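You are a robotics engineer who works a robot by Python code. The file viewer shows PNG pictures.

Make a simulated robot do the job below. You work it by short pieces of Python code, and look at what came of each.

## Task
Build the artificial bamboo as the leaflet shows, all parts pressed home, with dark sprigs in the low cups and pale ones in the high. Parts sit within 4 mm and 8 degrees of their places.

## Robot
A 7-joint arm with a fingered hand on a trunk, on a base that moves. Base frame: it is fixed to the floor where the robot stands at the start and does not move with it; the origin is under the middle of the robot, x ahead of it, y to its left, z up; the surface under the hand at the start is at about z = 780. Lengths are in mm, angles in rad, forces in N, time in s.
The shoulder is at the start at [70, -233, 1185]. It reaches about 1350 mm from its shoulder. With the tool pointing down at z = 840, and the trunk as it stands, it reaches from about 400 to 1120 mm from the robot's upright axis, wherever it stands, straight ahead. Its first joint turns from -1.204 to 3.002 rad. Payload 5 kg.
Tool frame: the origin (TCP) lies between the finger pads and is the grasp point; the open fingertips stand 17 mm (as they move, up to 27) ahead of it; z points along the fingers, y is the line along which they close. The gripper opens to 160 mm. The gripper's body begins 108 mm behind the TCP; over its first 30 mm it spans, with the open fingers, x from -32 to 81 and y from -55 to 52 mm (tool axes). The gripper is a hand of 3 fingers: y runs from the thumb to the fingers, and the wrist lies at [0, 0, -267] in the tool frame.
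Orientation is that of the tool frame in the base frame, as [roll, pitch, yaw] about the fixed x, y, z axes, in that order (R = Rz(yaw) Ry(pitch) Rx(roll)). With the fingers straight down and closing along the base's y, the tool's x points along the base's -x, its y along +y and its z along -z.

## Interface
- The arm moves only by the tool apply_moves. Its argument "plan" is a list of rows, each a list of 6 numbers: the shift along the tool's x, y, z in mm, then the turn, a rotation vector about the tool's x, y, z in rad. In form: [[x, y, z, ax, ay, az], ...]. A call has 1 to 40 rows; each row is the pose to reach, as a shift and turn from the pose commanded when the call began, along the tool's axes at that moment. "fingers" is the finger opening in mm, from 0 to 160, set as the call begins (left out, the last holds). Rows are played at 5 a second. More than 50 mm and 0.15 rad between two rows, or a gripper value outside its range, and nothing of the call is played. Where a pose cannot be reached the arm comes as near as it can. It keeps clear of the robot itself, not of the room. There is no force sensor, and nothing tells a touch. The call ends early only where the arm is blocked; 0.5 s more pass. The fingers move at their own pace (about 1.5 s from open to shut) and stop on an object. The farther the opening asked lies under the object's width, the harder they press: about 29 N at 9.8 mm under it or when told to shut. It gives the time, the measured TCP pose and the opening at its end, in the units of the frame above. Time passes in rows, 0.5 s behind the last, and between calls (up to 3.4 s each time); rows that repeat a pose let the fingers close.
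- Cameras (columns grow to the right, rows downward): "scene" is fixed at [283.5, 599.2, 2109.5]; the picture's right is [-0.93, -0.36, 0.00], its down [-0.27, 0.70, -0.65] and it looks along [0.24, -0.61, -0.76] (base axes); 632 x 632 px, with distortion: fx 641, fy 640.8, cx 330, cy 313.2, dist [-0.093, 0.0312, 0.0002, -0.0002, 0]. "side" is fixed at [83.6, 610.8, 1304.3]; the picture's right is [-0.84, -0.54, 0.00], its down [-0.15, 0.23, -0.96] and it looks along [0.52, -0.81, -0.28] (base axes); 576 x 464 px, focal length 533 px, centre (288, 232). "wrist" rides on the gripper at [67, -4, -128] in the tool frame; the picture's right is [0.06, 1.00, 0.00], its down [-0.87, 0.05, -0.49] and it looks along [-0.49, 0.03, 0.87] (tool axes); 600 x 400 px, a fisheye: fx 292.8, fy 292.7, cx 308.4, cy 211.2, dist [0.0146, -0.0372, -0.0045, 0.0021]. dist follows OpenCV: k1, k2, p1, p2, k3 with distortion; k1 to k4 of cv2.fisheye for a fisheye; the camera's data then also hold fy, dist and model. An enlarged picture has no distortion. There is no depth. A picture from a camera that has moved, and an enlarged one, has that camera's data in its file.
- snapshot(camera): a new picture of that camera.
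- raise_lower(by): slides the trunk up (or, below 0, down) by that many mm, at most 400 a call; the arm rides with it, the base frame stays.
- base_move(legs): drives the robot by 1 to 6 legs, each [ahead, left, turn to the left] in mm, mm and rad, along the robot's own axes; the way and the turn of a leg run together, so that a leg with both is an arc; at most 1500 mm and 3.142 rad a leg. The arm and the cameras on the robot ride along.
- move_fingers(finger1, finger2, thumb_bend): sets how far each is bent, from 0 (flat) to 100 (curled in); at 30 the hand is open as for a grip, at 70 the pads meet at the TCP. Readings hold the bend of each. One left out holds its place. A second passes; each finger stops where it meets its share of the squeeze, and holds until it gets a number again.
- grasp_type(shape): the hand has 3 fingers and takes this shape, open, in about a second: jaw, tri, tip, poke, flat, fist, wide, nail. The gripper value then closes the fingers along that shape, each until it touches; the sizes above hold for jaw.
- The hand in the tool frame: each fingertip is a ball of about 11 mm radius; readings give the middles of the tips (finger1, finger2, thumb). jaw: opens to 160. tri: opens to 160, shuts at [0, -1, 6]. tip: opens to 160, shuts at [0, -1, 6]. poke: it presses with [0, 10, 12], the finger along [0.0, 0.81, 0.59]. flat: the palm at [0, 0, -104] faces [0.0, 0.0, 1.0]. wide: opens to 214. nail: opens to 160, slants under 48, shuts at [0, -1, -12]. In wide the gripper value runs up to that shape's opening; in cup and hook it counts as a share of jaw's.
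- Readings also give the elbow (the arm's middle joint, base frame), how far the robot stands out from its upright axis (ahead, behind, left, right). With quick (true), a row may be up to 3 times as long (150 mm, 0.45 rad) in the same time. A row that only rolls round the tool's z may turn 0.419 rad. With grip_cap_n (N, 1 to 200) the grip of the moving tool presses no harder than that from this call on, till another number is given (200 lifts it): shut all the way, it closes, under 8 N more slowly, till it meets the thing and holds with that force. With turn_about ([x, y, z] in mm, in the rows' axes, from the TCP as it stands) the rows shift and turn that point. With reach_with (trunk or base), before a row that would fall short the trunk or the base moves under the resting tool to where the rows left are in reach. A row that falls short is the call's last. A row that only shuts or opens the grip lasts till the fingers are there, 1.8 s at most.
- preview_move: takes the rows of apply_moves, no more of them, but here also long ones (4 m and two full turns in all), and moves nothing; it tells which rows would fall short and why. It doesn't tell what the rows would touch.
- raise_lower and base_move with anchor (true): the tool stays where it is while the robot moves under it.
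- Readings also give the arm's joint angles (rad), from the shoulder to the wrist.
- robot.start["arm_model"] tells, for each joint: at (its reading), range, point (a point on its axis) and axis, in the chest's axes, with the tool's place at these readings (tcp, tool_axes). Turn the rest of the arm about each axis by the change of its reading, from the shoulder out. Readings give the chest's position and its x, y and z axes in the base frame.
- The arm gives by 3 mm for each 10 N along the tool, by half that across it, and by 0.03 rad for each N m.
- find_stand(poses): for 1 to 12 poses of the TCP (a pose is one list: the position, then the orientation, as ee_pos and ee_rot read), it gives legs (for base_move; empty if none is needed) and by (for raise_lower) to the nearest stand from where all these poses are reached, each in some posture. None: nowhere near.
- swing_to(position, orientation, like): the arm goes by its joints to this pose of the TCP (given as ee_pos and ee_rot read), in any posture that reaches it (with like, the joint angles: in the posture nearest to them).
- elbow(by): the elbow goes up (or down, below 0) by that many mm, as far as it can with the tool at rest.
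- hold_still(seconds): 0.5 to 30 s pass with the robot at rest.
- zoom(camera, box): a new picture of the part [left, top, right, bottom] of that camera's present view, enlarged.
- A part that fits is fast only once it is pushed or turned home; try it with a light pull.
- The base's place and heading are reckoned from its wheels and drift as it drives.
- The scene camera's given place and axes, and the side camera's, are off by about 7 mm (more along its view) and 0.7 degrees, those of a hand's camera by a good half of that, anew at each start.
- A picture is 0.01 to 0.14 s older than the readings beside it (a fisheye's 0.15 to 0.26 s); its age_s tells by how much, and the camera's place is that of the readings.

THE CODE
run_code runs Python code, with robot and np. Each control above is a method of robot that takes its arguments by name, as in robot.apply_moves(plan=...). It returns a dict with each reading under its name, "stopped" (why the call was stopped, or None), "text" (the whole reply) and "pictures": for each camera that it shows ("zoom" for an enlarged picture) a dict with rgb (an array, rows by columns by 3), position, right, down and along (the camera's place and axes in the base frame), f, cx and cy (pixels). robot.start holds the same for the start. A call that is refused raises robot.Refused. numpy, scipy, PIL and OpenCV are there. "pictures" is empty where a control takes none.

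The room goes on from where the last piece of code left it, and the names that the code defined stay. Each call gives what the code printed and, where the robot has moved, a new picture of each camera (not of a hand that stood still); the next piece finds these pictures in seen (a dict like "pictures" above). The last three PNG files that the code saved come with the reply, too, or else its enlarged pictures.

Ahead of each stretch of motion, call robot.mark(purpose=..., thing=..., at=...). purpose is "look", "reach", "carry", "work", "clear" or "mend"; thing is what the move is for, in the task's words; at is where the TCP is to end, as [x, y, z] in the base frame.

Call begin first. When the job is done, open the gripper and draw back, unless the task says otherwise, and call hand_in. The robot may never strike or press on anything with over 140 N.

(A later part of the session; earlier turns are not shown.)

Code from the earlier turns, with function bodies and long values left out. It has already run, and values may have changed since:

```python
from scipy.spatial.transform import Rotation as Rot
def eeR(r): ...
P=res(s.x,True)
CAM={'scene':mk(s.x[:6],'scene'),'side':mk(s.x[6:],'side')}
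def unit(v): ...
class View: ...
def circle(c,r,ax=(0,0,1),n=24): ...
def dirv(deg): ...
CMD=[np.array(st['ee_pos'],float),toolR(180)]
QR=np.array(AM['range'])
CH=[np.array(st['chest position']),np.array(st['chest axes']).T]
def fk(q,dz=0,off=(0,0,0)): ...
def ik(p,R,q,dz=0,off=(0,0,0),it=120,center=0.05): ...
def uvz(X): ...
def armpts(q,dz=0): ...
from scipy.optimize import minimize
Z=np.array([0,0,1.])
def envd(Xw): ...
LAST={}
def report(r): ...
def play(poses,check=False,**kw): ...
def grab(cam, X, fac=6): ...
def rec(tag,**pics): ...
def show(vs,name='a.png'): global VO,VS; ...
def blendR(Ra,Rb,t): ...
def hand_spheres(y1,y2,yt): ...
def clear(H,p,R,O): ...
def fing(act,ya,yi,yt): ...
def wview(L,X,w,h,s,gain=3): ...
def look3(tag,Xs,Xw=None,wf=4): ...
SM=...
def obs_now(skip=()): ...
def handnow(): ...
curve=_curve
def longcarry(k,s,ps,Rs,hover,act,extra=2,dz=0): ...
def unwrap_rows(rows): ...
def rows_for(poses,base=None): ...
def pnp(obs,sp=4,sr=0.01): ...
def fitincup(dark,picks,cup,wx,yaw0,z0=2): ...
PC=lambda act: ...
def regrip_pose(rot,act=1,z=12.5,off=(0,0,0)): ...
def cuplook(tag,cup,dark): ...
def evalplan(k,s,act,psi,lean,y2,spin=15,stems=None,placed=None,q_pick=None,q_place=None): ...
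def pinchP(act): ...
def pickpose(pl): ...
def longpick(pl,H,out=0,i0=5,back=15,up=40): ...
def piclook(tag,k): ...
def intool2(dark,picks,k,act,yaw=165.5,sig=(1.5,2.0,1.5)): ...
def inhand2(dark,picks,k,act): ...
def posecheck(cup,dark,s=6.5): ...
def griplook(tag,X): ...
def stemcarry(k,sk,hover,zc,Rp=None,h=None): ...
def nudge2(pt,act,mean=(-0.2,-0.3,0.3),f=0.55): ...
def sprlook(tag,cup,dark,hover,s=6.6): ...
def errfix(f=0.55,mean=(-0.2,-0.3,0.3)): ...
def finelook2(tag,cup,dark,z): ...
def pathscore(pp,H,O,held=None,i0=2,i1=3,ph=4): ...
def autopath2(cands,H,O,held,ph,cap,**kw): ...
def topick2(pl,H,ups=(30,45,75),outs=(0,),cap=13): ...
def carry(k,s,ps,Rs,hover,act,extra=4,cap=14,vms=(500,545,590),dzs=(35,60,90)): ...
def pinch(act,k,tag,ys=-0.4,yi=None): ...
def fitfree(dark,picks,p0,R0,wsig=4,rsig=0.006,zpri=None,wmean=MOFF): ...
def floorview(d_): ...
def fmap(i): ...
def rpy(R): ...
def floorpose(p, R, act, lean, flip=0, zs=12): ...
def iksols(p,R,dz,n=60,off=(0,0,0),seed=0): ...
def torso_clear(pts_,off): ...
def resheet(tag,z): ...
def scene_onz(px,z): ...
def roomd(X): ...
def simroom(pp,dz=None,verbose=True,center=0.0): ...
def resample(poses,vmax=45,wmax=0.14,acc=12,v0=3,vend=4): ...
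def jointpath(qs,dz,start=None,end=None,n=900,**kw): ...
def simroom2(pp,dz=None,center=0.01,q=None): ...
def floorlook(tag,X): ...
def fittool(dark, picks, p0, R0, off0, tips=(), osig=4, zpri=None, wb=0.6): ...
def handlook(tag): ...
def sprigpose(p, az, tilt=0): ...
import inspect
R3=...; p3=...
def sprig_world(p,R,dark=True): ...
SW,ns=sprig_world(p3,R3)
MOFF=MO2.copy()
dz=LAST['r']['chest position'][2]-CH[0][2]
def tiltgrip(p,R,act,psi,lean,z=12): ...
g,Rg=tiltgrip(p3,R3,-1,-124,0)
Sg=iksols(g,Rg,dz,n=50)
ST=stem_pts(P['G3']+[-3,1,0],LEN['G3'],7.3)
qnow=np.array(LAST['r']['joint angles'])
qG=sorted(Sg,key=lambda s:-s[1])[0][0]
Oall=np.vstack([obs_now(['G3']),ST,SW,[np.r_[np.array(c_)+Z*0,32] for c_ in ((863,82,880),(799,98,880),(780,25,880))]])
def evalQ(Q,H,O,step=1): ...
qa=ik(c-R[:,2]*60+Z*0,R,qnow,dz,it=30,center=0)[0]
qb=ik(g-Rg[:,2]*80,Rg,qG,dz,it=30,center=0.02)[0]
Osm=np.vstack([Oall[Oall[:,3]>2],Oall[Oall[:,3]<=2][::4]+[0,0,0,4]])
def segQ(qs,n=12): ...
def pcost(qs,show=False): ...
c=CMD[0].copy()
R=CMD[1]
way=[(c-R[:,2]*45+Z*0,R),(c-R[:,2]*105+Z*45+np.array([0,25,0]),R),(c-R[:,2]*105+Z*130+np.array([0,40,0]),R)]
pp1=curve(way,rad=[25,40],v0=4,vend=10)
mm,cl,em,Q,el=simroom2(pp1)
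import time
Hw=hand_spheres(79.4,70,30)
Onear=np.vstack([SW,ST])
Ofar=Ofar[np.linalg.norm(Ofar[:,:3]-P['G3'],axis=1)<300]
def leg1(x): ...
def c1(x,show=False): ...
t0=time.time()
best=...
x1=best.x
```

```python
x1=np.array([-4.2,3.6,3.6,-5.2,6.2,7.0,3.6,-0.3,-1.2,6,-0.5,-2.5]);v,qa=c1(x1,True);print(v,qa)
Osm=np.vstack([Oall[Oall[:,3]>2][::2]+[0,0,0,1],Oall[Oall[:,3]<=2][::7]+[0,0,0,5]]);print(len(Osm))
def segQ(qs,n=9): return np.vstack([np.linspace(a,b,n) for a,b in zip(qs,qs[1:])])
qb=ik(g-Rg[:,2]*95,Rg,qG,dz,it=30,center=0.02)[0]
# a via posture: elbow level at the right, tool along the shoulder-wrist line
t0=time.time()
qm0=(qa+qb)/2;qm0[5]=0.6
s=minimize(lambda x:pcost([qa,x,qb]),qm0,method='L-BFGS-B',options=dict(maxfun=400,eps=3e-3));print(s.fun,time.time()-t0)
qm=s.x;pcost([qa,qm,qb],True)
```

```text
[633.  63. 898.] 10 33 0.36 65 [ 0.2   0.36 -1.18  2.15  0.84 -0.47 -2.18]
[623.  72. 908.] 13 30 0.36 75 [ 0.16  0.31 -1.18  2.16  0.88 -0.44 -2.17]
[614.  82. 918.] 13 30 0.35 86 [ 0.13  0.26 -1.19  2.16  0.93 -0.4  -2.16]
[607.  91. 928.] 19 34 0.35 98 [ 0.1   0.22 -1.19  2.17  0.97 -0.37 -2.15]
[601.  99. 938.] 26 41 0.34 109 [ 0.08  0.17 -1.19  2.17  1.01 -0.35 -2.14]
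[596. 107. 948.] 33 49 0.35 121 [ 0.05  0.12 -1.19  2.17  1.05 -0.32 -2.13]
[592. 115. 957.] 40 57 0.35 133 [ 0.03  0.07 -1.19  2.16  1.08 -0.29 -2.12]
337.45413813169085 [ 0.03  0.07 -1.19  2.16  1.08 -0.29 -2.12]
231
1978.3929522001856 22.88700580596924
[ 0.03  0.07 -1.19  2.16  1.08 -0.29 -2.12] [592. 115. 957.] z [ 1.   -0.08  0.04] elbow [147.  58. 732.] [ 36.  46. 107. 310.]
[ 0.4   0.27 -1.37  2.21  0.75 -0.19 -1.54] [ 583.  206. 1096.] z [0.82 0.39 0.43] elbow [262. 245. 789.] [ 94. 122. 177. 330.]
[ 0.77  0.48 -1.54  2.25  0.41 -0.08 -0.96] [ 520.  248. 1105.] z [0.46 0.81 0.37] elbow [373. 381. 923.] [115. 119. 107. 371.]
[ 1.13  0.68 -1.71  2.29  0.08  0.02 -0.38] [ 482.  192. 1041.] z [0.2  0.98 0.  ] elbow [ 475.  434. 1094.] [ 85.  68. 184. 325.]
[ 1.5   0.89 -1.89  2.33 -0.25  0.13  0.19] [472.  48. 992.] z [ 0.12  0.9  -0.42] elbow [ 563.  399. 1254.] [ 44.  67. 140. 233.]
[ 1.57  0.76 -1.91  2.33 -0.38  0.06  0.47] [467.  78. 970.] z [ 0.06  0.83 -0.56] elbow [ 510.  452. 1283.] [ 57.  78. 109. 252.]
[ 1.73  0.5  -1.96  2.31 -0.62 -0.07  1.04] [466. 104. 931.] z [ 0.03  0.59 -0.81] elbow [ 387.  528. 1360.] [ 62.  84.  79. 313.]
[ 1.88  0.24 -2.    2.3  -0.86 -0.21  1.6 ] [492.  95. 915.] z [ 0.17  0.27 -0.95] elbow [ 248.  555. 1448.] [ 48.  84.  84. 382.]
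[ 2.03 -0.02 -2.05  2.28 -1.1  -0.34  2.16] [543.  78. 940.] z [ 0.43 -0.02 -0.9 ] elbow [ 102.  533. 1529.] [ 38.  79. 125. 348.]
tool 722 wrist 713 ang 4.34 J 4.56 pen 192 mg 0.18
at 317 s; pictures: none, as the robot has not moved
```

```python
res_=[]
t0=time.time()
for b in (110,150):
    qb_=ik(g-Rg[:,2]*b,Rg,qG,dz,it=30,center=0.02)[0]
    for j2,j6,j5 in ((0.7,0.7,0.0),(0.8,0.4,-0.6),(0.7,0.8,0.6)):
        qm0=(qa+qb_)/2;qm0[5]=j6;qm0[1]=j2;qm0[4]=j5
        s=minimize(lambda x:pcost([qa,x,qb_]),qm0,method='L-BFGS-B',options=dict(maxfun=480,eps=3e-3));res_.append((s.fun,b,s.x,qb_));print(round(s.fun),b,s.x.round(2),round(time.time()-t0))
res_.sort(key=lambda a:a[0]);_,bb,qm,qb=res_[0];pcost([qa,qm,qb],True)
```

```text
1801 110 [ 1.22  0.71 -1.69  2.33 -0.19 -0.33  0.16] 30
1706 110 [ 0.96  0.51 -1.49  2.33 -0.06 -1.07  0.14] 50
1789 110 [ 0.82  0.68 -1.53  2.34 -0.09 -0.47  0.34] 79
1716 150 [ 1.15  0.51 -1.64  2.35 -0.15 -0.94  0.21] 111
1716 150 [ 1.15  0.5  -1.66  2.35 -0.11 -0.95  0.15] 140
1821 150 [ 1.3   0.72 -1.89  2.33  0.08 -0.28  0.17] 164
[ 0.03  0.07 -1.19  2.16  1.08 -0.29 -2.12] [592. 115. 957.] z [ 1.   -0.08  0.04] elbow [147.  58. 732.] [ 36.  46. 107. 310.]
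[ 0.27  0.18 -1.27  2.21  0.8  -0.49 -1.55] [ 612.  200. 1023.] z [0.95 0.3  0.12] elbow [209. 182. 757.] [ 83.  91. 140. 302.]
[ 0.5   0.29 -1.34  2.25  0.51 -0.68 -0.99] [ 599.  247. 1033.] z [0.83 0.56 0.02] elbow [271. 294. 816.] [107. 117. 138. 322.]
[ 0.73  0.4  -1.42  2.29  0.23 -0.88 -0.43] [ 593.  233. 1004.] z [ 0.76  0.63 -0.19] elbow [331. 382. 901.] [ 82. 101.  91. 326.]
[ 0.96  0.51 -1.49  2.33 -0.06 -1.07  0.14] [612. 151. 981.] z [ 0.78  0.49 -0.38] elbow [ 389.  442. 1006.] [ 43.  68. 131. 292.]
[ 1.11  0.42 -1.56  2.33 -0.21 -0.99  0.43] [ 586.  222. 1008.] z [ 0.69  0.62 -0.36] elbow [ 346.  495. 1060.] [ 82.  93. 150. 334.]
[ 1.4   0.26 -1.7   2.32 -0.5  -0.81  1.01] [ 517.  299. 1005.] z [ 0.48  0.73 -0.5 ] elbow [ 256.  567. 1198.] [140.  83. 113. 415.]
[ 1.7   0.09 -1.84  2.31 -0.79 -0.64  1.59] [486. 273. 956.] z [ 0.38  0.55 -0.74] elbow [ 164.  583. 1356.] [119. 164. 100. 441.]
[ 1.99 -0.08 -1.98  2.3  -1.08 -0.47  2.17] [526. 155. 945.] z [ 0.48  0.13 -0.87] elbow [  72.  539. 1508.] [ 41. 120. 120. 386.]
tool 763 wrist 382 ang 2.98 J 4.58 pen 179 mg 0.18
at 317 s; pictures: none, as the robot has not moved
```

```python
def selfmotion(q,zmax=1600,step=0.06):
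    p,R,pts,_=fk(q,dz);Q=[q];sgn=None
    for i in range(200):
        pp_,RR,pts,axs=fk(q,dz);J=np.vstack([(np.cross(axs,pp_-pts)/400).T,axs.T]);n=np.linalg.svd(J)[2][-1]
        z0=pts[3][2];z1=fk(q+n*0.01,dz)[2][3][2]
        if z1<z0: n=-n
        q2,e,m_,pts2=ik(p,R,q+n*step,dz,it=3,center=0)
        if m_<0.08 or e>1 or pts2[3][2]<=z0 or pts2[3][2]>zmax: break
        q=q2;Q.append(q)
    return np.array(Q)
def mkR(zdir,xref):
    z=unit(zdir);x=unit(xref-z*(xref@z));return np.array([x,np.cross(z,x),z]).T
c=CMD[0].copy();R=CMD[1];l1=leg1(x1)
for az,pit,pM,xr in ((25,22,(598,125,985),(-0.35,0,-1)),(18,25,(590,115,985),(-0.35,0.1,-1)),(12,28,(585,110,985),(-0.35,0.1,-1))):
    RM=mkR(dirv(az)*np.cos(np.radians(pit))-Z*np.sin(np.radians(pit)),np.array(xr));pM=np.array(pM,float)
    ppA=curve([l1[5],l1[9],(pM,RM)],rad=[15,25],v0=4,vend=4,wmax=0.14)
    mm,cl,em,Q,el=simroom2(ppA,center=0);print(len(ppA),[round(clear(Hw,p+MOFF,R_,Oall)) for p,R_ in ppA],round(mm,2),round(cl),Q[-1].round(2),uvz(el).round())
    Qs=selfmotion(Q[-1]);E=evalQ(Qs,Hw,Osm)
    for q,e in list(zip(Qs,E))[::8]+[(Qs[-1],E[-1])]: print('   ',q.round(2),uvz(fk(q,dz)[2][3]).round(),e.round())
```

```text
17 [12, 10, 13, 13, 13, 16, 21, 26, 29, 32, 32, 30, 26, 25, 24, 24, 25] 0.13 19 [ 0.36  0.33 -1.    2.38  0.09 -1.2  -0.98] [298. 235. 795.]
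    [ 0.36  0.33 -1.    2.38  0.09 -1.2  -0.98] [298. 235. 795.] [ 26.  70. 166. 296.]
    [ 0.64  0.45 -1.29  2.38  0.25 -1.2  -0.8 ] [360. 342. 882.] [ 26.  70. 112. 296.]
    [ 0.93  0.5  -1.59  2.38  0.4  -1.21 -0.63] [383. 432. 989.] [ 26.  70. 136. 296.]
    [ 1.23  0.47 -1.89  2.38  0.54 -1.22 -0.45] [ 371.  505. 1108.] [ 26.  70. 162. 296.]
    [ 1.5   0.36 -2.18  2.38  0.68 -1.24 -0.26] [ 320.  556. 1237.] [ 26.  70. 140. 296.]
    [ 1.75  0.18 -2.45  2.38  0.82 -1.26 -0.04] [ 228.  576. 1366.] [ 26.  70. 157. 296.]
    [ 1.78  0.16 -2.48  2.38  0.83 -1.27 -0.01] [ 214.  576. 1381.] [ 26.  70. 157. 296.]
17 [12, 10, 13, 13, 13, 16, 21, 26, 29, 32, 33, 31, 30, 28, 27, 26, 26] 0.12 19 [ 0.12 -0.06 -0.97  2.39  1.18 -1.22 -2.3 ] [ 80. 115. 742.]
    [ 0.12 -0.06 -0.97  2.39  1.18 -1.22 -2.3 ] [ 80. 115. 742.] [ 28.  80. 162. 304.]
    [ 0.28  0.04 -1.11  2.39  1.35 -1.24 -2.23] [137. 195. 758.] [ 28.  80. 162. 304.]
17 [12, 10, 13, 13, 13, 16, 21, 26, 29, 32, 34, 33, 34, 33, 33, 33, 33] 0.0 19 [-0.02 -0.35 -0.87  2.39  1.47 -1.08 -2.88] [-77.  41. 777.]
    [-0.02 -0.35 -0.87  2.39  1.47 -1.08 -2.88] [-77.  41. 777.] [ 35.  89. 165. 311.]
    [-0.02 -0.35 -0.87  2.39  1.47 -1.08 -2.88] [-77.  41. 777.] [ 35.  89. 165. 311.]
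at 317 s; pictures: none, as the robot has not moved
```

```python
qb=ik(g-Rg[:,2]*120,Rg,qG,dz,it=30,center=0.02)[0]
def segdev(a,b):
    Pp=np.array([fk(q,dz)[0] for q in np.linspace(a,b,9)]);d=Pp[-1]-Pp[0];t=np.clip((Pp-Pp[0])@d/(d@d+1e-9),0,1)
    return np.linalg.norm(Pp-Pp[0]-t[:,None]*d,axis=1).max(),min(Pp[0,2],Pp[-1,2])-Pp[:,2].min()
def cc(x):
    qs=[qa,x[:7],x[7:],qb];pen=0
    for a,b in zip(qs,qs[1:]): d_,s_=segdev(a,b);pen+=max(0,d_-120)**2*0.2+max(0,s_-22)**2
    return pcost(qs)+pen
def segQ(qs,n=6): return np.vstack([np.linspace(a,b,n) for a,b in zip(qs,qs[1:])])
t0=time.time()
x0=np.r_[qa*0.25+qm*0.75,qm*0.55+qb*0.45];x0[8]+=0.15
s=minimize(cc,x0,method='L-BFGS-B',options=dict(maxfun=1500,eps=3e-3));print(s.fun,time.time()-t0)
qv1,qv2=s.x[:7],s.x[7:];pcost([qa,qv1,qv2,qb],True)
print([np.round(segdev(a,b)) for a,b in ((qa,qv1),(qv1,qv2),(qv2,qb))],[np.round(segdev(a,b)) for a,b in ((qa,qm),(qm,qb))])
```

```text
1349.467283846765 69.04323244094849
[ 0.03  0.07 -1.19  2.16  1.08 -0.29 -2.12] [592. 115. 957.] z [ 1.   -0.08  0.04] elbow [147.  58. 732.] [ 36.  46. 107. 310.]
[ 0.33  0.2  -1.3   2.23  0.78 -0.64 -1.47] [ 609.  209. 1010.] z [0.93 0.37 0.01] elbow [225. 214. 770.] [ 80.  91. 141. 306.]
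[ 0.63  0.34 -1.4   2.3   0.47 -1.   -0.82] [596. 215. 992.] z [ 0.82  0.51 -0.23] elbow [301. 346. 859.] [ 70.  94.  99. 319.]
[ 0.77  0.41 -1.45  2.33  0.32 -1.18 -0.49] [598. 174. 977.] z [ 0.82  0.44 -0.37] elbow [339. 396. 919.] [ 48.  80.  93. 310.]
[ 1.06  0.37 -1.59  2.33 -0.1  -1.16  0.17] [579. 227. 996.] z [ 0.75  0.54 -0.38] elbow [ 316.  492. 1033.] [ 85.  81. 152. 341.]
[ 1.35  0.33 -1.72  2.33 -0.52 -1.14  0.84] [582. 208. 984.] z [ 0.73  0.5  -0.47] elbow [ 294.  553. 1172.] [ 70.  91. 119. 335.]
[ 1.5   0.3  -1.79  2.33 -0.73 -1.14  1.17] [600. 171. 984.] z [ 0.76  0.42 -0.5 ] elbow [ 283.  568. 1247.] [ 60.  97. 135. 310.]
[ 1.76  0.12 -1.89  2.32 -0.92 -0.83  1.69] [558. 201. 972.] z [ 0.6   0.41 -0.68] elbow [ 180.  577. 1390.] [ 72. 122. 130. 360.]
[ 2.03 -0.07 -1.99  2.31 -1.12 -0.52  2.21] [549. 136. 967.] z [ 0.56  0.11 -0.82] elbow [  77.  532. 1526.] [ 45. 121. 142. 359.]
tool 509 wrist 342 ang 2.27 J 4.59 pen 167 mg 0.18
[array([59.,  0.]), array([62.,  0.]), array([56., 20.])] [array([110.,   0.]), array([194.,  33.])]
at 317 s; pictures: none, as the robot has not moved
```

```python
l1=leg1(x1)
ppA=resample([(CMD[0],CMD[1])]+[(CMD[0]+2*t*(1-t)*x1[:3]*10+t*t*x1[3:6]*10,Rot.from_rotvec((2*t*(1-t)*x1[6:9]+t*t*x1[9:12])*0.1).as_matrix()@CMD[1]) for t in np.linspace(0,1,300)[1:]],vmax=30,acc=7,v0=3,vend=5,wmax=0.13)
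print(len(ppA),[round(clear(Hw,p+MOFF,R_,Onear)) for p,R_ in ppA])
robot.mark(purpose='mend',thing='dark sprig',at=[float(x) for x in ppA[-1][0]])
fing(-1,70,None,30)
r=play(ppA,check=True)
X=P['G3']+Z*5+dirv(150)*35
L=rec('g3free',side=grab('side',X,4.2),scene=grab('scene',X,6))
vs=[View(L['side'],CAM['side'],X-Z*15,130,140,5.5,gain=3),View(L['scene'],CAM['scene'],X-Z*15,130,140,5.5,gain=3)]
for v in vs: v.dots(np.array([p3+R3@SM[True][n_] for n_ in('L','R','M','top','sh')]),(255,0,0),1.3)
show(vs)
```

```text
10 [12, 10, 13, 12, 16, 23, 29, 34, 38, 40]
tips [[14.9, 79.4, 6.2], [-14.8, 49.6, 11.5], [-0.2, -31.2, 4.8]] [36.0, 49.0, 60.0] 96.5 None
t 321.2 pos [592.1, 114.5, 958.0] -cmd [-0.3 -0.2  0.6] mrad [ 2. -3. -1.] gap 96.4 q [ 0.03  0.06 -1.2   2.17  1.08 -0.28 -2.12] elbow [145.  57. 730.] chest z 1293.9
at 321 s; pictures: scene, wrist, side, a.png
```

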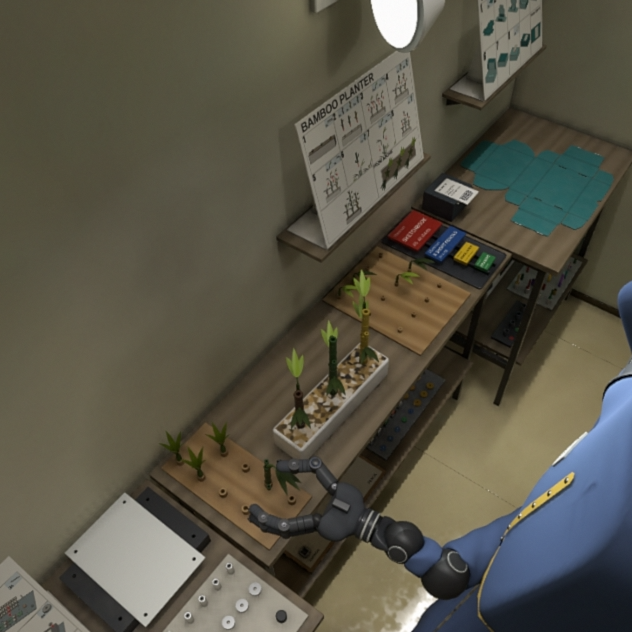

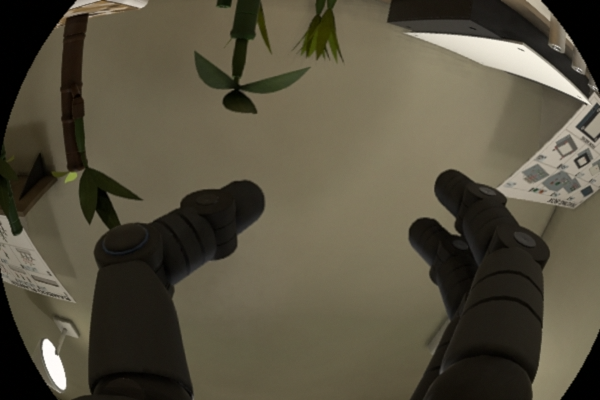

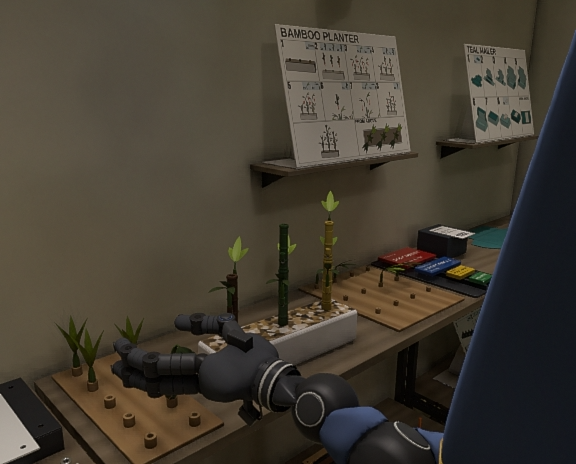

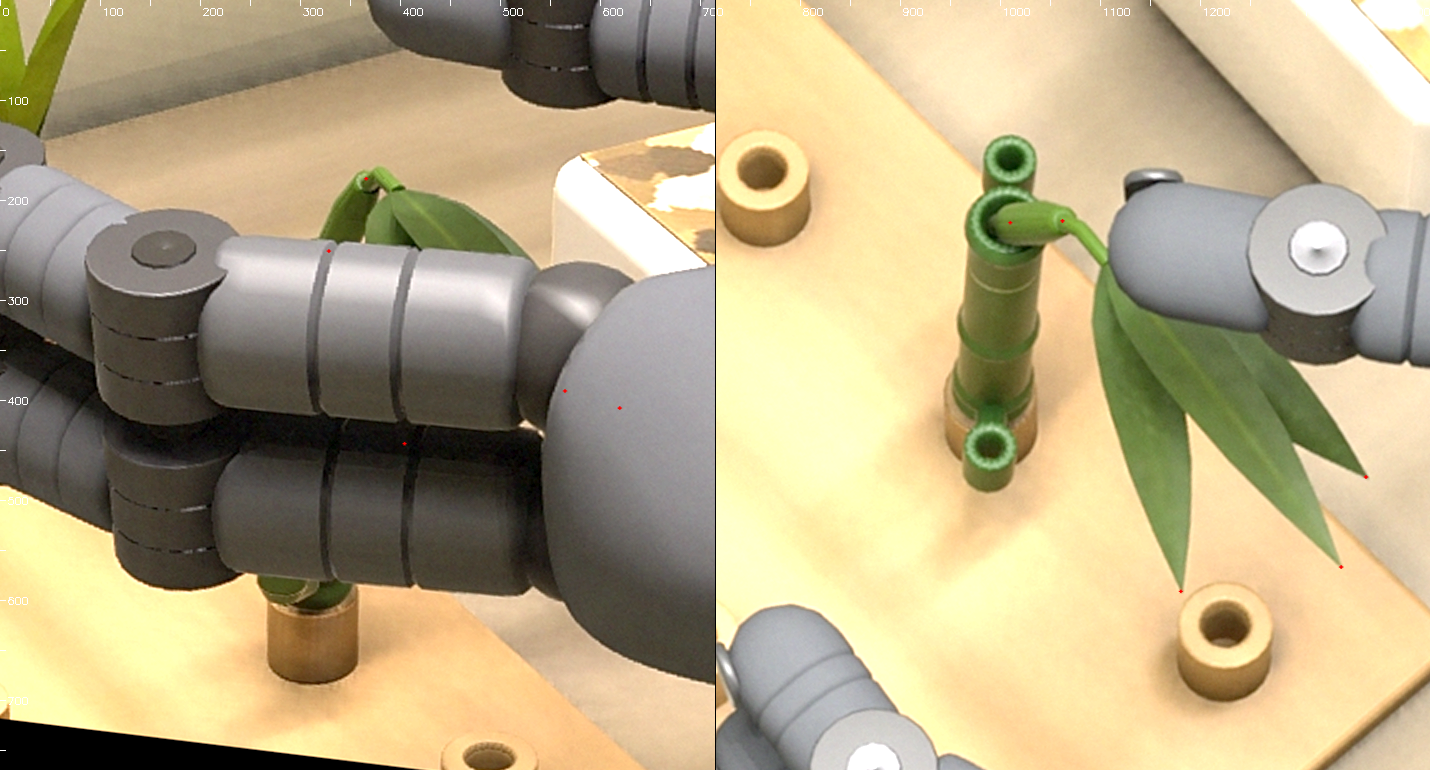

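```python
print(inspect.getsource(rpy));print(LAST['r']['fingertips'])
def swing(q):
    p,R,_,_=fk(q,dz)
    r=robot.swing_to(position=[float(x) for x in p],orientation=[float(x) for x in Rot.from_matrix(R).as_euler('xyz')],like=[float(x) for x in q])
    CMD[0],CMD[1]=p.copy(),R;report(r);print('   wanted',q.round(2))
    if r['stopped'] is not None or np.abs(np.array(r['joint angles'])-q).max()>0.25: print(r['text']);raise Exception('swing off')
    return r
robot.mark(purpose='mend',thing='dark sprig',at=[float(x) for x in g])
fing(-1,18,46,18)
r=swing(qv1)
r=swing(qv2)
r=swing(qb)
print(r['fingertips'])
```

```text
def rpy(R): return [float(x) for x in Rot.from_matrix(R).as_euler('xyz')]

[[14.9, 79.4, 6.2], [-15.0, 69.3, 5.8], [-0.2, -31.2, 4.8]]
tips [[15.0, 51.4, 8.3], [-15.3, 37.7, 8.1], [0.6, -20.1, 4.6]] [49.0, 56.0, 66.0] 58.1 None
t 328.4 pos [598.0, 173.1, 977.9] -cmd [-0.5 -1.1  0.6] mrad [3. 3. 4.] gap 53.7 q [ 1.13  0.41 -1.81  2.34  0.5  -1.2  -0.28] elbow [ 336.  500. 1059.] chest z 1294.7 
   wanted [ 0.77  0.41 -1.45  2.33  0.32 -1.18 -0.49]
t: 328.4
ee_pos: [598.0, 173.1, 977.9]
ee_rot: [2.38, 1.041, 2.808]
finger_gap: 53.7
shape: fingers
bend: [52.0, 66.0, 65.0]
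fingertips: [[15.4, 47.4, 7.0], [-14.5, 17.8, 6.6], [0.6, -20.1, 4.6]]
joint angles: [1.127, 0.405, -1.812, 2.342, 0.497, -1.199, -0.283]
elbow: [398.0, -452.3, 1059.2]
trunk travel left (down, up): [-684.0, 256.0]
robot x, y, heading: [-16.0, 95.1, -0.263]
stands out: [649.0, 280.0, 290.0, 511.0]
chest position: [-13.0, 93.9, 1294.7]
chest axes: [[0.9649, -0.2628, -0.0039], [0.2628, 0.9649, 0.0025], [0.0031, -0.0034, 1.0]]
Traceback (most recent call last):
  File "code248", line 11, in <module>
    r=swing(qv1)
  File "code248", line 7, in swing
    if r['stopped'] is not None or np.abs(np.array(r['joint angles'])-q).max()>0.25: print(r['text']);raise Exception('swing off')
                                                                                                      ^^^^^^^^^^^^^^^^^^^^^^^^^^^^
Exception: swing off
at 328 s; pictures: scene, wrist, side
```

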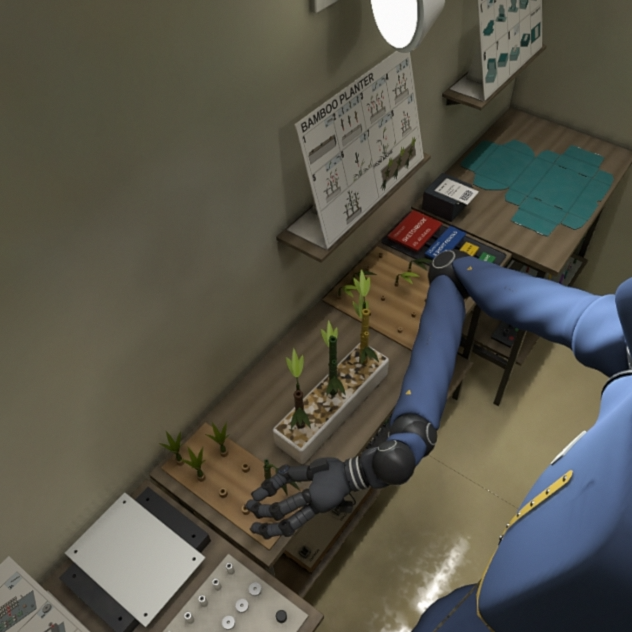

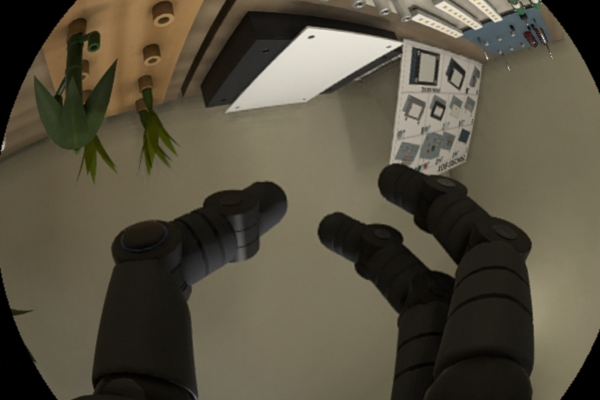

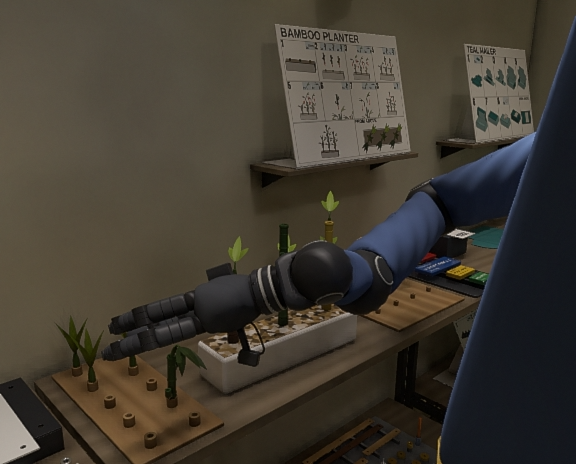

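```python
qn=np.array(LAST['r']['joint angles']);dz=LAST['r']['chest position'][2]-CH[0][2]
Hg=handnow();stop=(g-Rg[:,2]*45,Rg)
qb45=ik(stop[0],Rg,qG,dz,it=30,center=0.0)[0]
keep2={}
for nm,qs in (('a',[qn,qv2,qb,qb45]),('b',[qn,(qn+qv2)/2+[0,0.02,0,0,0,0,0],qv2,(qv2+qb)/2,qb,qb45]),('c',[qn,qv2+[0.1,0,-0.1,0,0.1,0,0],qb,qb45])):
    pp,Qp=jointpath(qs,dz,end=stop,v0=4,vend=4)
    mm,cl,em,Q,el=simroom2(pp,center=0);keep2[nm]=pp
    print(nm,len(pp),'margin',round(mm,2),'room',round(cl),'err',round(em,1),Q[-1].round(2),uvz(el).round(),evalQ(Q[:-4],Hg,Osm).min(0).round())
# plain Cartesian blends
for up in (0,40,80):
    for out in (0,60):
        mid=(CMD[0]+(g-Rg[:,2]*130))/2+Z*up+np.array([0,out,0])
        pp=curve([(mid,blendR(CMD[1],Rg,0.5)),(g-Rg[:,2]*130,Rg),stop],rad=[40,35],wmax=0.14,v0=4)
        mm,cl,em,Q,el=simroom2(pp,center=0);keep2[up,out]=pp
        print(up,out,len(pp),'margin',round(mm,2),'room',round(cl),'err',round(em,1),Q[-1].round(2),uvz(el).round(),evalQ(Q[:-4],Hg,Osm).min(0).round())
```

```text
a 15 margin 0.0 room 79 err 0.8 [ 1.87 -0.06 -2.    2.19 -1.4  -0.53  2.33] [  81.  562. 1447.] [ 17.  49.  79. 295.]
b 14 margin 0.0 room 106 err 0.1 [ 1.87 -0.06 -2.    2.19 -1.4  -0.53  2.33] [  81.  562. 1448.] [ 46.  44. 106. 315.]
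c 15 margin 0.0 room 93 err 0.7 [ 1.87 -0.06 -2.    2.19 -1.4  -0.53  2.33] [  81.  562. 1447.] [ 19.  48.  93. 285.]
0 0 14 margin 0.0 room 115 err 141.2 [ 0.45  0.07 -0.92  2.23 -0.17 -2.01 -0.45] [159. 290. 800.] [ 52.  84. 128. 311.]
0 60 16 margin 0.0 room 79 err 134.6 [ 0.52  0.12 -1.    2.23 -0.02 -2.01 -0.49] [186. 322. 820.] [ 53.  85.  79. 312.]
40 0 16 margin 0.0 room 110 err 149.3 [ 0.41  0.04 -0.86  2.23 -0.27 -2.01 -0.42] [140. 271. 789.] [ 55.  86. 110. 313.]
40 60 16 margin 0.0 room 107 err 142.3 [ 0.48  0.1  -0.95  2.23 -0.1  -2.01 -0.47] [172. 305. 808.] [ 56.  87. 107. 312.]
80 0 16 margin 0.0 room 84 err 157.3 [ 0.38  0.01 -0.83  2.23 -0.33 -2.01 -0.41] [127. 259. 784.] [ 58.  89.  84. 313.]
80 60 17 margin 0.0 room 96 err 152.4 [ 0.45  0.08 -0.92  2.23 -0.17 -2.01 -0.45] [160. 291. 800.] [ 58.  88.  96. 311.]
at 328 s; pictures: none, as the robot has not moved
```

```python
pp=keep2['b'];mm,cl,em,Q,el=simroom2(pp,center=0)
for q,(p,R_) in zip(Q,pp): print(q.round(2),p.round(),uvz(fk(q,dz)[2][3]).round())
print(robot.preview_move(plan=rows_for(pp))['text'])
# with the elbow raised first
Qs=selfmotion(qn)
for q in Qs[::3]:
    mm,cl,em,Q,el=simroom2(pp,center=0,q=q);print(round(fk(q,dz)[2][3][2]),q.round(2),'->',round(mm,2),Q[-1].round(2),evalQ(Q[:-4],Hg,Osm).min(0).round())
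```

```text
[ 1.13  0.41 -1.78  2.33  0.37 -1.18 -0.17] [597. 183. 981.] [ 338.  499. 1063.]
[ 1.14  0.41 -1.69  2.33  0.02 -1.16  0.15] [591. 199. 984.] [ 336.  503. 1070.]
[ 1.15  0.39 -1.54  2.33 -0.58 -1.19  0.66] [600. 176. 980.] [ 329.  511. 1081.]
[ 1.21  0.28 -1.44  2.31 -1.18 -1.09  1.25] [592. 183. 979.] [ 269.  540. 1107.]
[ 1.29  0.19 -1.46  2.3  -1.4  -0.94  1.56] [568. 196. 970.] [ 221.  561. 1147.]
[ 1.48  0.12 -1.57  2.31 -1.47 -0.77  1.84] [547. 186. 968.] [ 181.  583. 1244.]
[ 1.67  0.06 -1.69  2.32 -1.47 -0.62  2.07] [537. 161. 973.] [ 143.  584. 1348.]
[ 1.82 -0.   -1.77  2.33 -1.47 -0.51  2.25] [536. 130. 982.] [ 110.  570. 1426.]
[ 1.93 -0.05 -1.85  2.33 -1.47 -0.43  2.39] [542. 100. 991.] [  82.  551. 1483.]
[ 1.97 -0.08 -1.91  2.29 -1.47 -0.41  2.45] [561.  77. 988.] [  67.  542. 1502.]
[ 1.94 -0.08 -1.95  2.25 -1.45 -0.46  2.42] [580.  73. 966.] [  72.  550. 1482.]
[ 1.9  -0.07 -1.98  2.22 -1.43 -0.49  2.37] [591.  72. 948.] [  76.  556. 1465.]
[ 1.88 -0.06 -1.99  2.2  -1.41 -0.52  2.34] [598.  71. 935.] [  80.  560. 1453.]
[ 1.87 -0.06 -2.    2.19 -1.4  -0.53  2.33] [601.  70. 929.] [  81.  562. 1448.]
every row is in reach
fingertips at the last pose, as now bent (base frame): [[607.0, 118.0, 917.0], [621.0, 82.0, 934.0], [598.0, 50.0, 923.0]]
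1060 [ 1.13  0.4  -1.81  2.34  0.5  -1.2  -0.28] -> 0.0 [ 1.87 -0.06 -2.    2.19 -1.4  -0.53  2.33] [ 46.  44. 106. 315.]
1108 [ 1.24  0.38 -1.92  2.34  0.54 -1.21 -0.2 ] -> 0.0 [ 1.87 -0.06 -2.    2.19 -1.4  -0.53  2.33] [ 46.  69. 107. 315.]
1158 [ 1.34  0.35 -2.03  2.34  0.59 -1.21 -0.12] -> 0.0 [ 1.87 -0.06 -2.    2.19 -1.4  -0.53  2.33] [ 46.  86. 117. 315.]
1209 [ 1.45  0.3  -2.13  2.34  0.63 -1.22 -0.04] -> 0.0 [ 1.87 -0.06 -2.    2.19 -1.4  -0.53  2.33] [ 46.  86. 123. 315.]
1260 [ 1.55  0.25 -2.22  2.34  0.67 -1.23  0.05] -> 0.0 [ 1.87 -0.06 -2.    2.19 -1.4  -0.53  2.33] [ 46.  86. 128. 315.]
1310 [ 1.64  0.19 -2.32  2.34  0.71 -1.24  0.15] -> 0.03 [ 1.9  -0.07 -2.02  2.19 -1.37 -0.52  2.34] [ 46.  86. 128. 315.]
1359 [ 1.73  0.12 -2.4   2.34  0.74 -1.25  0.25] -> 0.13 [ 1.97 -0.11 -2.08  2.2  -1.28 -0.5   2.35] [ 46.  86. 128. 315.]
1404 [ 1.82  0.04 -2.48  2.34  0.77 -1.26  0.37] -> 0.13 [ 2.04 -0.15 -2.14  2.2  -1.18 -0.48  2.36] [ 46.  86. 128. 315.]
at 328 s; pictures: scene, wrist, side
```

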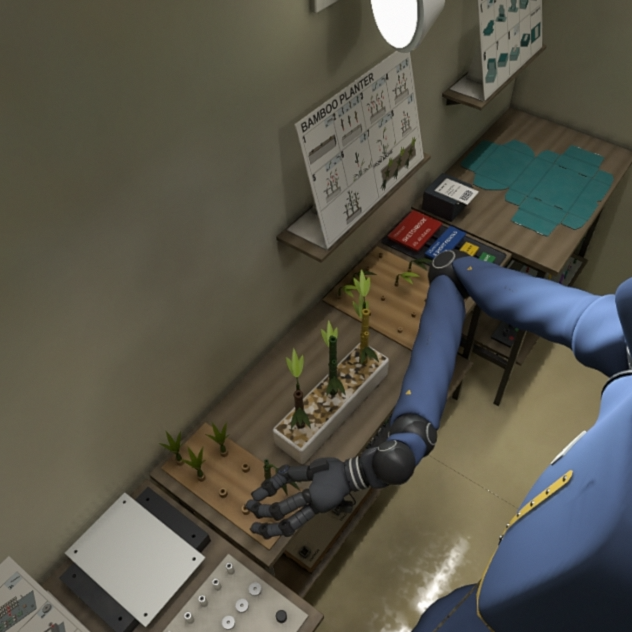

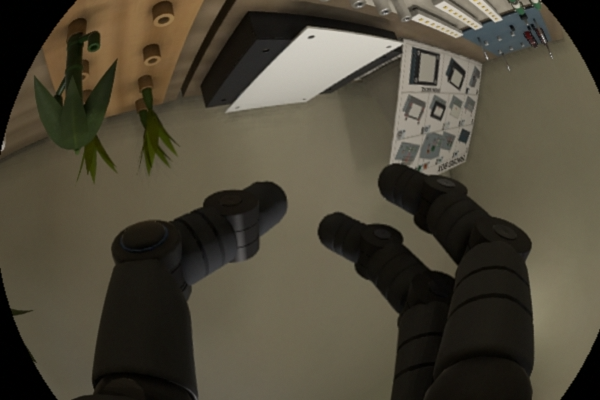

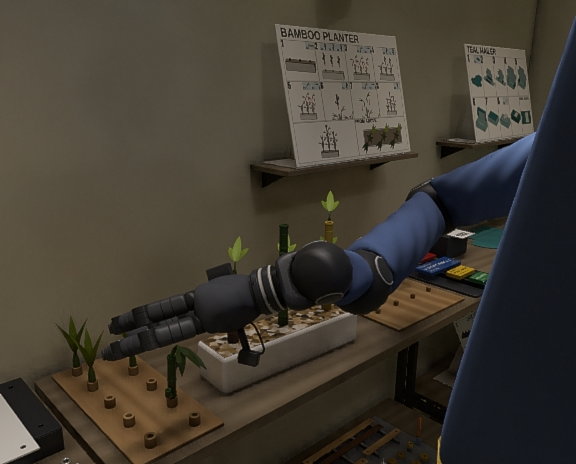

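```python
r=robot.elbow(by=310);report(r)
dz=LAST['r']['chest position'][2]-CH[0][2]
pp=keep2['b'];pp=resample([(CMD[0],CMD[1])]+[(a[0]+(b[0]-a[0])*t,blendR(a[1],b[1],t)) for a,b in zip([(CMD[0],CMD[1])]+pp[:-1],pp) for t in np.linspace(0,1,21)[1:]],wmax=0.11,v0=3,vend=3)
mm,cl,em,Q,el=simroom2(pp,center=0);E=evalQ(Q,Hg,Osm);print(len(pp),round(mm,2),round(cl),round(em,1),Q[-1].round(2),E[:,0].round(),E[:,1].min())
assert mm>0.02 and em<1 and E[:,1].min()>50
r=play(pp,check=True)
def g3look(tag):
    r=LAST['r'];X=p3+R3@[0,0,12]+Z*12+dirv(160)*18;L=look3(tag,X,X,2.4)
    vs=[View(L['side'],CAM['side'],X,104,104,5.6,gain=3.3),View(L['scene'],CAM['scene'],X,100,104,5.6,gain=3.3),wview(L,X,104,110,5.3,2.8)]
    for v in vs: v.dots(np.array([p3+R3@SM[True][n_] for n_ in('L','R','M','top','sh')]),(255,0,0),1.3)
    for t in np.array(r['ee_pos'])+MOFF+np.array(r['fingertips'])@eeR(r).T:
        for v_ in vs[:2]: v_.dots(circle(t,10,t-v_.C[0],14),(255,0,255),0.8)
    show(vs);return L
L=g3look('g3pre')
```

```text
t 331.3 pos [598.5, 174.5, 978.1] -cmd [0.  0.3 0.8] mrad [2. 2. 3.] gap 53.7 q [ 1.15  0.4  -1.83  2.34  0.51 -1.2  -0.27] elbow [ 331.  507. 1061.] chest z 1291.8 
16 0.0 102 0.0 [ 1.88 -0.06 -2.    2.19 -1.41 -0.52  2.33] [55. 62. 58. 61. 67. 71. 73. 70. 64. 66. 65. 44. 35. 25. 15. 12.] 48.277331385034685
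Traceback (most recent call last):
  File "code251", line 6, in <module>
    assert mm>0.02 and em<1 and E[:,1].min()>50
           ^^^^^^^^^^^^^^^^^^^^^^^^^^^^^^^^^^^^
AssertionError
at 331 s; pictures: scene, wrist, side
```

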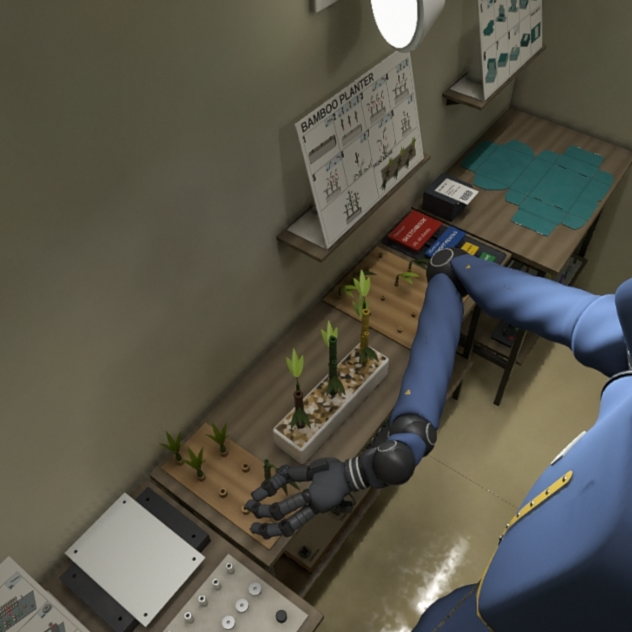

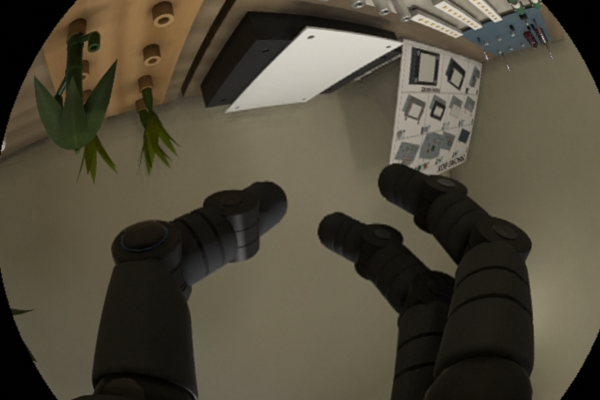

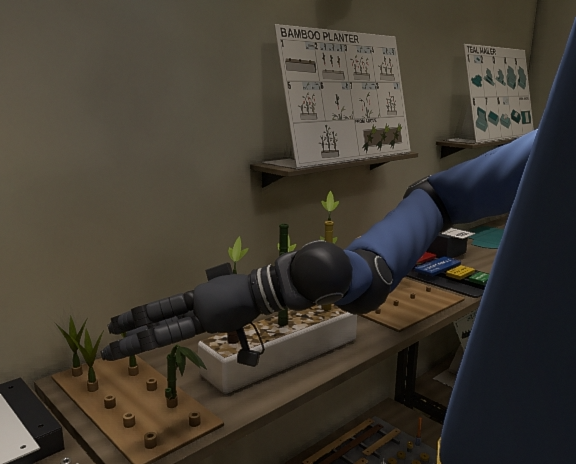

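```python
print(LAST['r']['text'])
qn=np.array(LAST['r']['joint angles'])
print(np.round(segdev(qn,qv2)),np.round(segdev(qn,qb)))
for qe in (qv2,qb):
    Q=np.linspace(qn,qe,9);E=evalQ(Q,Hg,Osm)
    for q,e in zip(Q,E): print(q.round(2),fk(q,dz)[0].round(),uvz(fk(q,dz)[2][3]).round(),e.round())
    print()
```

```text
t: 331.3
ee_pos: [598.5, 174.5, 978.1]
ee_rot: [2.382, 1.042, 2.809]
finger_gap: 53.7
shape: fingers
bend: [52.0, 66.0, 65.0]
fingertips: [[15.4, 47.4, 7.0], [-14.5, 17.8, 6.6], [0.6, -20.1, 4.6]]
joint angles: [1.145, 0.4, -1.826, 2.342, 0.506, -1.204, -0.274]
elbow: [405.8, -449.3, 1060.8]
trunk travel left (down, up): [-683.0, 257.0]
robot x, y, heading: [-16.0, 95.1, -0.263]
stands out: [653.0, 280.0, 291.0, 509.0]
chest position: [-13.6, 93.0, 1291.8]
chest axes: [[0.9649, -0.2628, -0.0039], [0.2628, 0.9649, 0.0025], [0.0031, -0.0034, 1.0]]
[37.  0.] [184.  46.]
[ 1.14  0.4  -1.83  2.34  0.51 -1.2  -0.27] [594. 177. 981.] [ 334.  503. 1065.] [ 55.  85. 143. 320.]
[ 1.19  0.39 -1.82  2.34  0.35 -1.2  -0.09] [590. 192. 985.] [ 328.  514. 1086.] [ 64.  87. 146. 328.]
[ 1.23  0.38 -1.82  2.34  0.2  -1.19  0.09] [586. 203. 987.] [ 321.  525. 1107.] [ 70.  91. 142. 334.]
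[ 1.28  0.36 -1.81  2.34  0.04 -1.18  0.27] [583. 210. 987.] [ 315.  535. 1129.] [ 74.  91. 132. 339.]
[ 1.32  0.35 -1.81  2.34 -0.11 -1.17  0.45] [581. 211. 985.] [ 309.  544. 1152.] [ 74.  92. 125. 341.]
[ 1.37  0.34 -1.8   2.34 -0.26 -1.16  0.63] [582. 208. 983.] [ 302.  551. 1175.] [ 71.  97. 121. 339.]
[ 1.41  0.33 -1.8   2.33 -0.42 -1.15  0.81] [585. 200. 981.] [ 296.  558. 1198.] [ 66. 101. 121. 335.]
[ 1.45  0.32 -1.79  2.33 -0.57 -1.15  0.99] [591. 188. 980.] [ 289.  563. 1222.] [ 62.  98. 126. 326.]
[ 1.5   0.3  -1.79  2.33 -0.73 -1.14  1.17] [600. 171. 983.] [ 283.  568. 1246.] [ 60.  96. 134. 314.]

[ 1.14  0.4  -1.83  2.34  0.51 -1.2  -0.27] [594. 177. 981.] [ 334.  503. 1065.] [ 55.  85. 143. 320.]
[ 1.27  0.33 -1.85  2.34  0.29 -1.1   0.07] [ 571.  246. 1014.] [ 297.  539. 1123.] [111.  77. 128. 358.]
[ 1.4   0.26 -1.88  2.33  0.07 -1.    0.41] [ 536.  297. 1023.] [ 259.  565. 1187.] [151.  78. 111. 398.]
[ 1.52  0.19 -1.91  2.33 -0.14 -0.89  0.76] [ 502.  323. 1009.] [ 220.  580. 1255.] [170. 116. 125. 431.]
[ 1.65  0.12 -1.93  2.33 -0.36 -0.79  1.1 ] [478. 320. 981.] [ 181.  584. 1325.] [164. 180. 114. 452.]
[ 1.78  0.05 -1.96  2.32 -0.57 -0.68  1.44] [473. 288. 952.] [ 142.  577. 1395.] [136. 172.  92. 453.]
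[ 1.9  -0.02 -1.99  2.32 -0.79 -0.58  1.79] [488. 232. 935.] [ 103.  559. 1463.] [ 95. 143. 106. 435.]
[ 2.03 -0.09 -2.01  2.31 -1.01 -0.47  2.13] [519. 158. 944.] [  64.  529. 1526.] [ 53. 122. 120. 390.]
[ 2.16 -0.16 -2.04  2.31 -1.22 -0.37  2.47] [557.  79. 988.] [  26.  491. 1583.] [ 50. 104. 173. 328.]
at 331 s; pictures: none, as the robot has not moved
```

```python
r=play(pp,check=True)
def g3look(tag):
    r=LAST['r'];X=p3+R3@[0,0,12]+Z*12+dirv(160)*18;L=look3(tag,X,X,2.4)
    vs=[View(L['side'],CAM['side'],X,104,104,5.6,gain=3.3),View(L['scene'],CAM['scene'],X,100,104,5.6,gain=3.3),wview(L,X,104,110,5.3,2.8)]
    for v in vs: v.dots(np.array([p3+R3@SM[True][n_] for n_ in('L','R','M','top','sh')]),(255,0,0),1.3)
    for t in np.array(r['ee_pos'])+MOFF+np.array(r['fingertips'])@eeR(r).T:
        for v_ in vs[:2]: v_.dots(circle(t,10,t-v_.C[0],14),(255,0,255),0.8)
    show(vs);return L
L=g3look('g3pre')
```

```text
t 336.0 pos [600.6, 69.7, 928.7] -cmd [-0.4 -0.3  0.1] mrad [-0. -4. -4.] gap 53.7 q [ 2.04 -0.15 -2.12  2.22 -1.21 -0.47  2.38] elbow [  32.  530. 1522.] chest z 1291.0
at 336 s; pictures: scene, wrist, side, a.png
```

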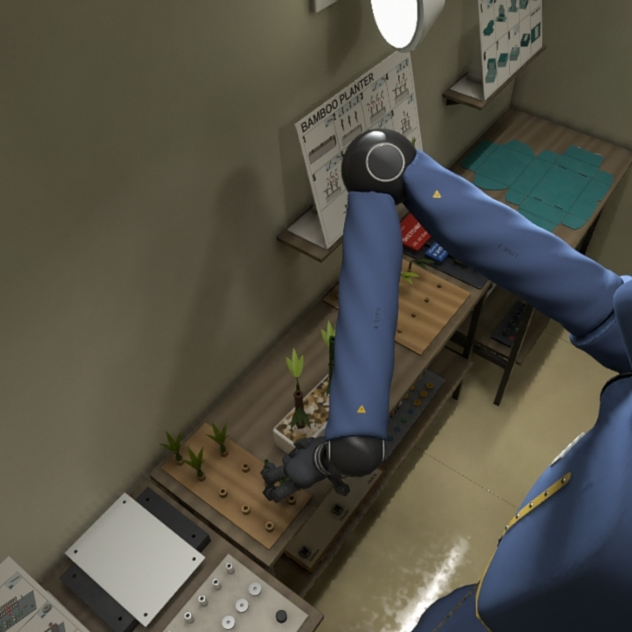

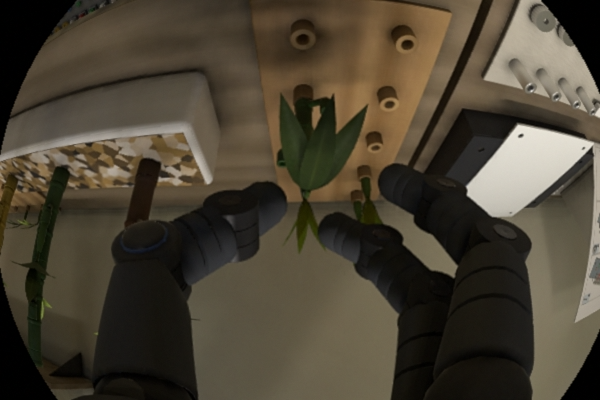

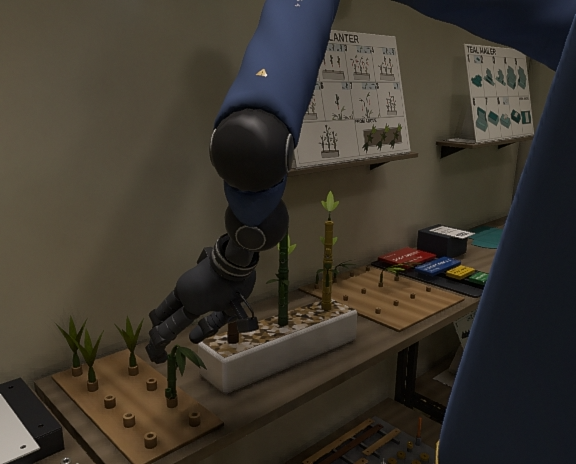

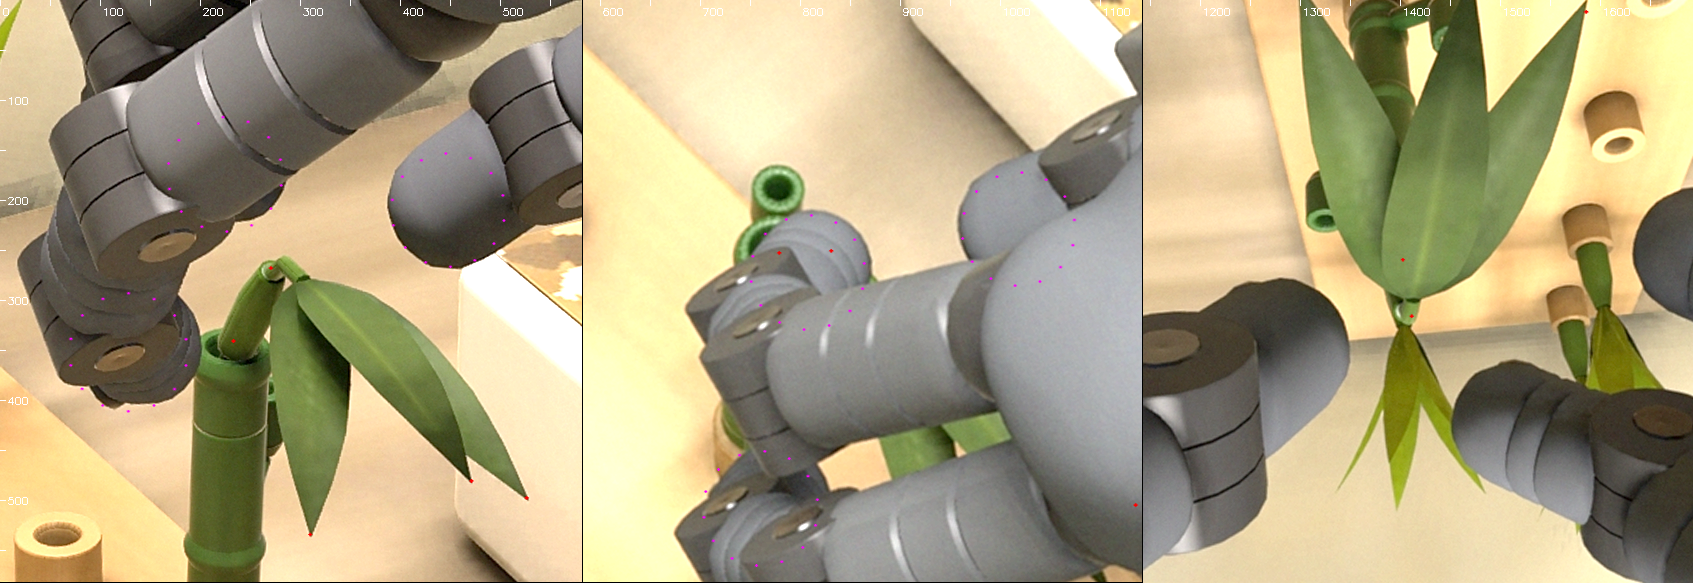

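```python
def g3look(tag,wf=2.0):
    r=LAST['r'];X=p3+R3@[0,0,12]+Z*6+dirv(160)*24;Xw=p3+R3@[25,0,35];L=look3(tag,X,Xw,wf)
    vs=[View(L['side'],CAM['side'],X,90,100,7,gain=3.3),View(L['scene'],CAM['scene'],X,60,100,7,gain=3.3),wview(L,Xw,90,110,7,2.8)]
    for t in np.array(r['ee_pos'])+MOFF+np.array(r['fingertips'])@eeR(r).T:
        for v_ in vs[:2]: v_.dots(circle(t,10,t-v_.C[0],14),(255,0,255),0.8)
    show(vs);return L
L=g3look('g3pre2')
```

```text
at 336 s; pictures: a.png
```

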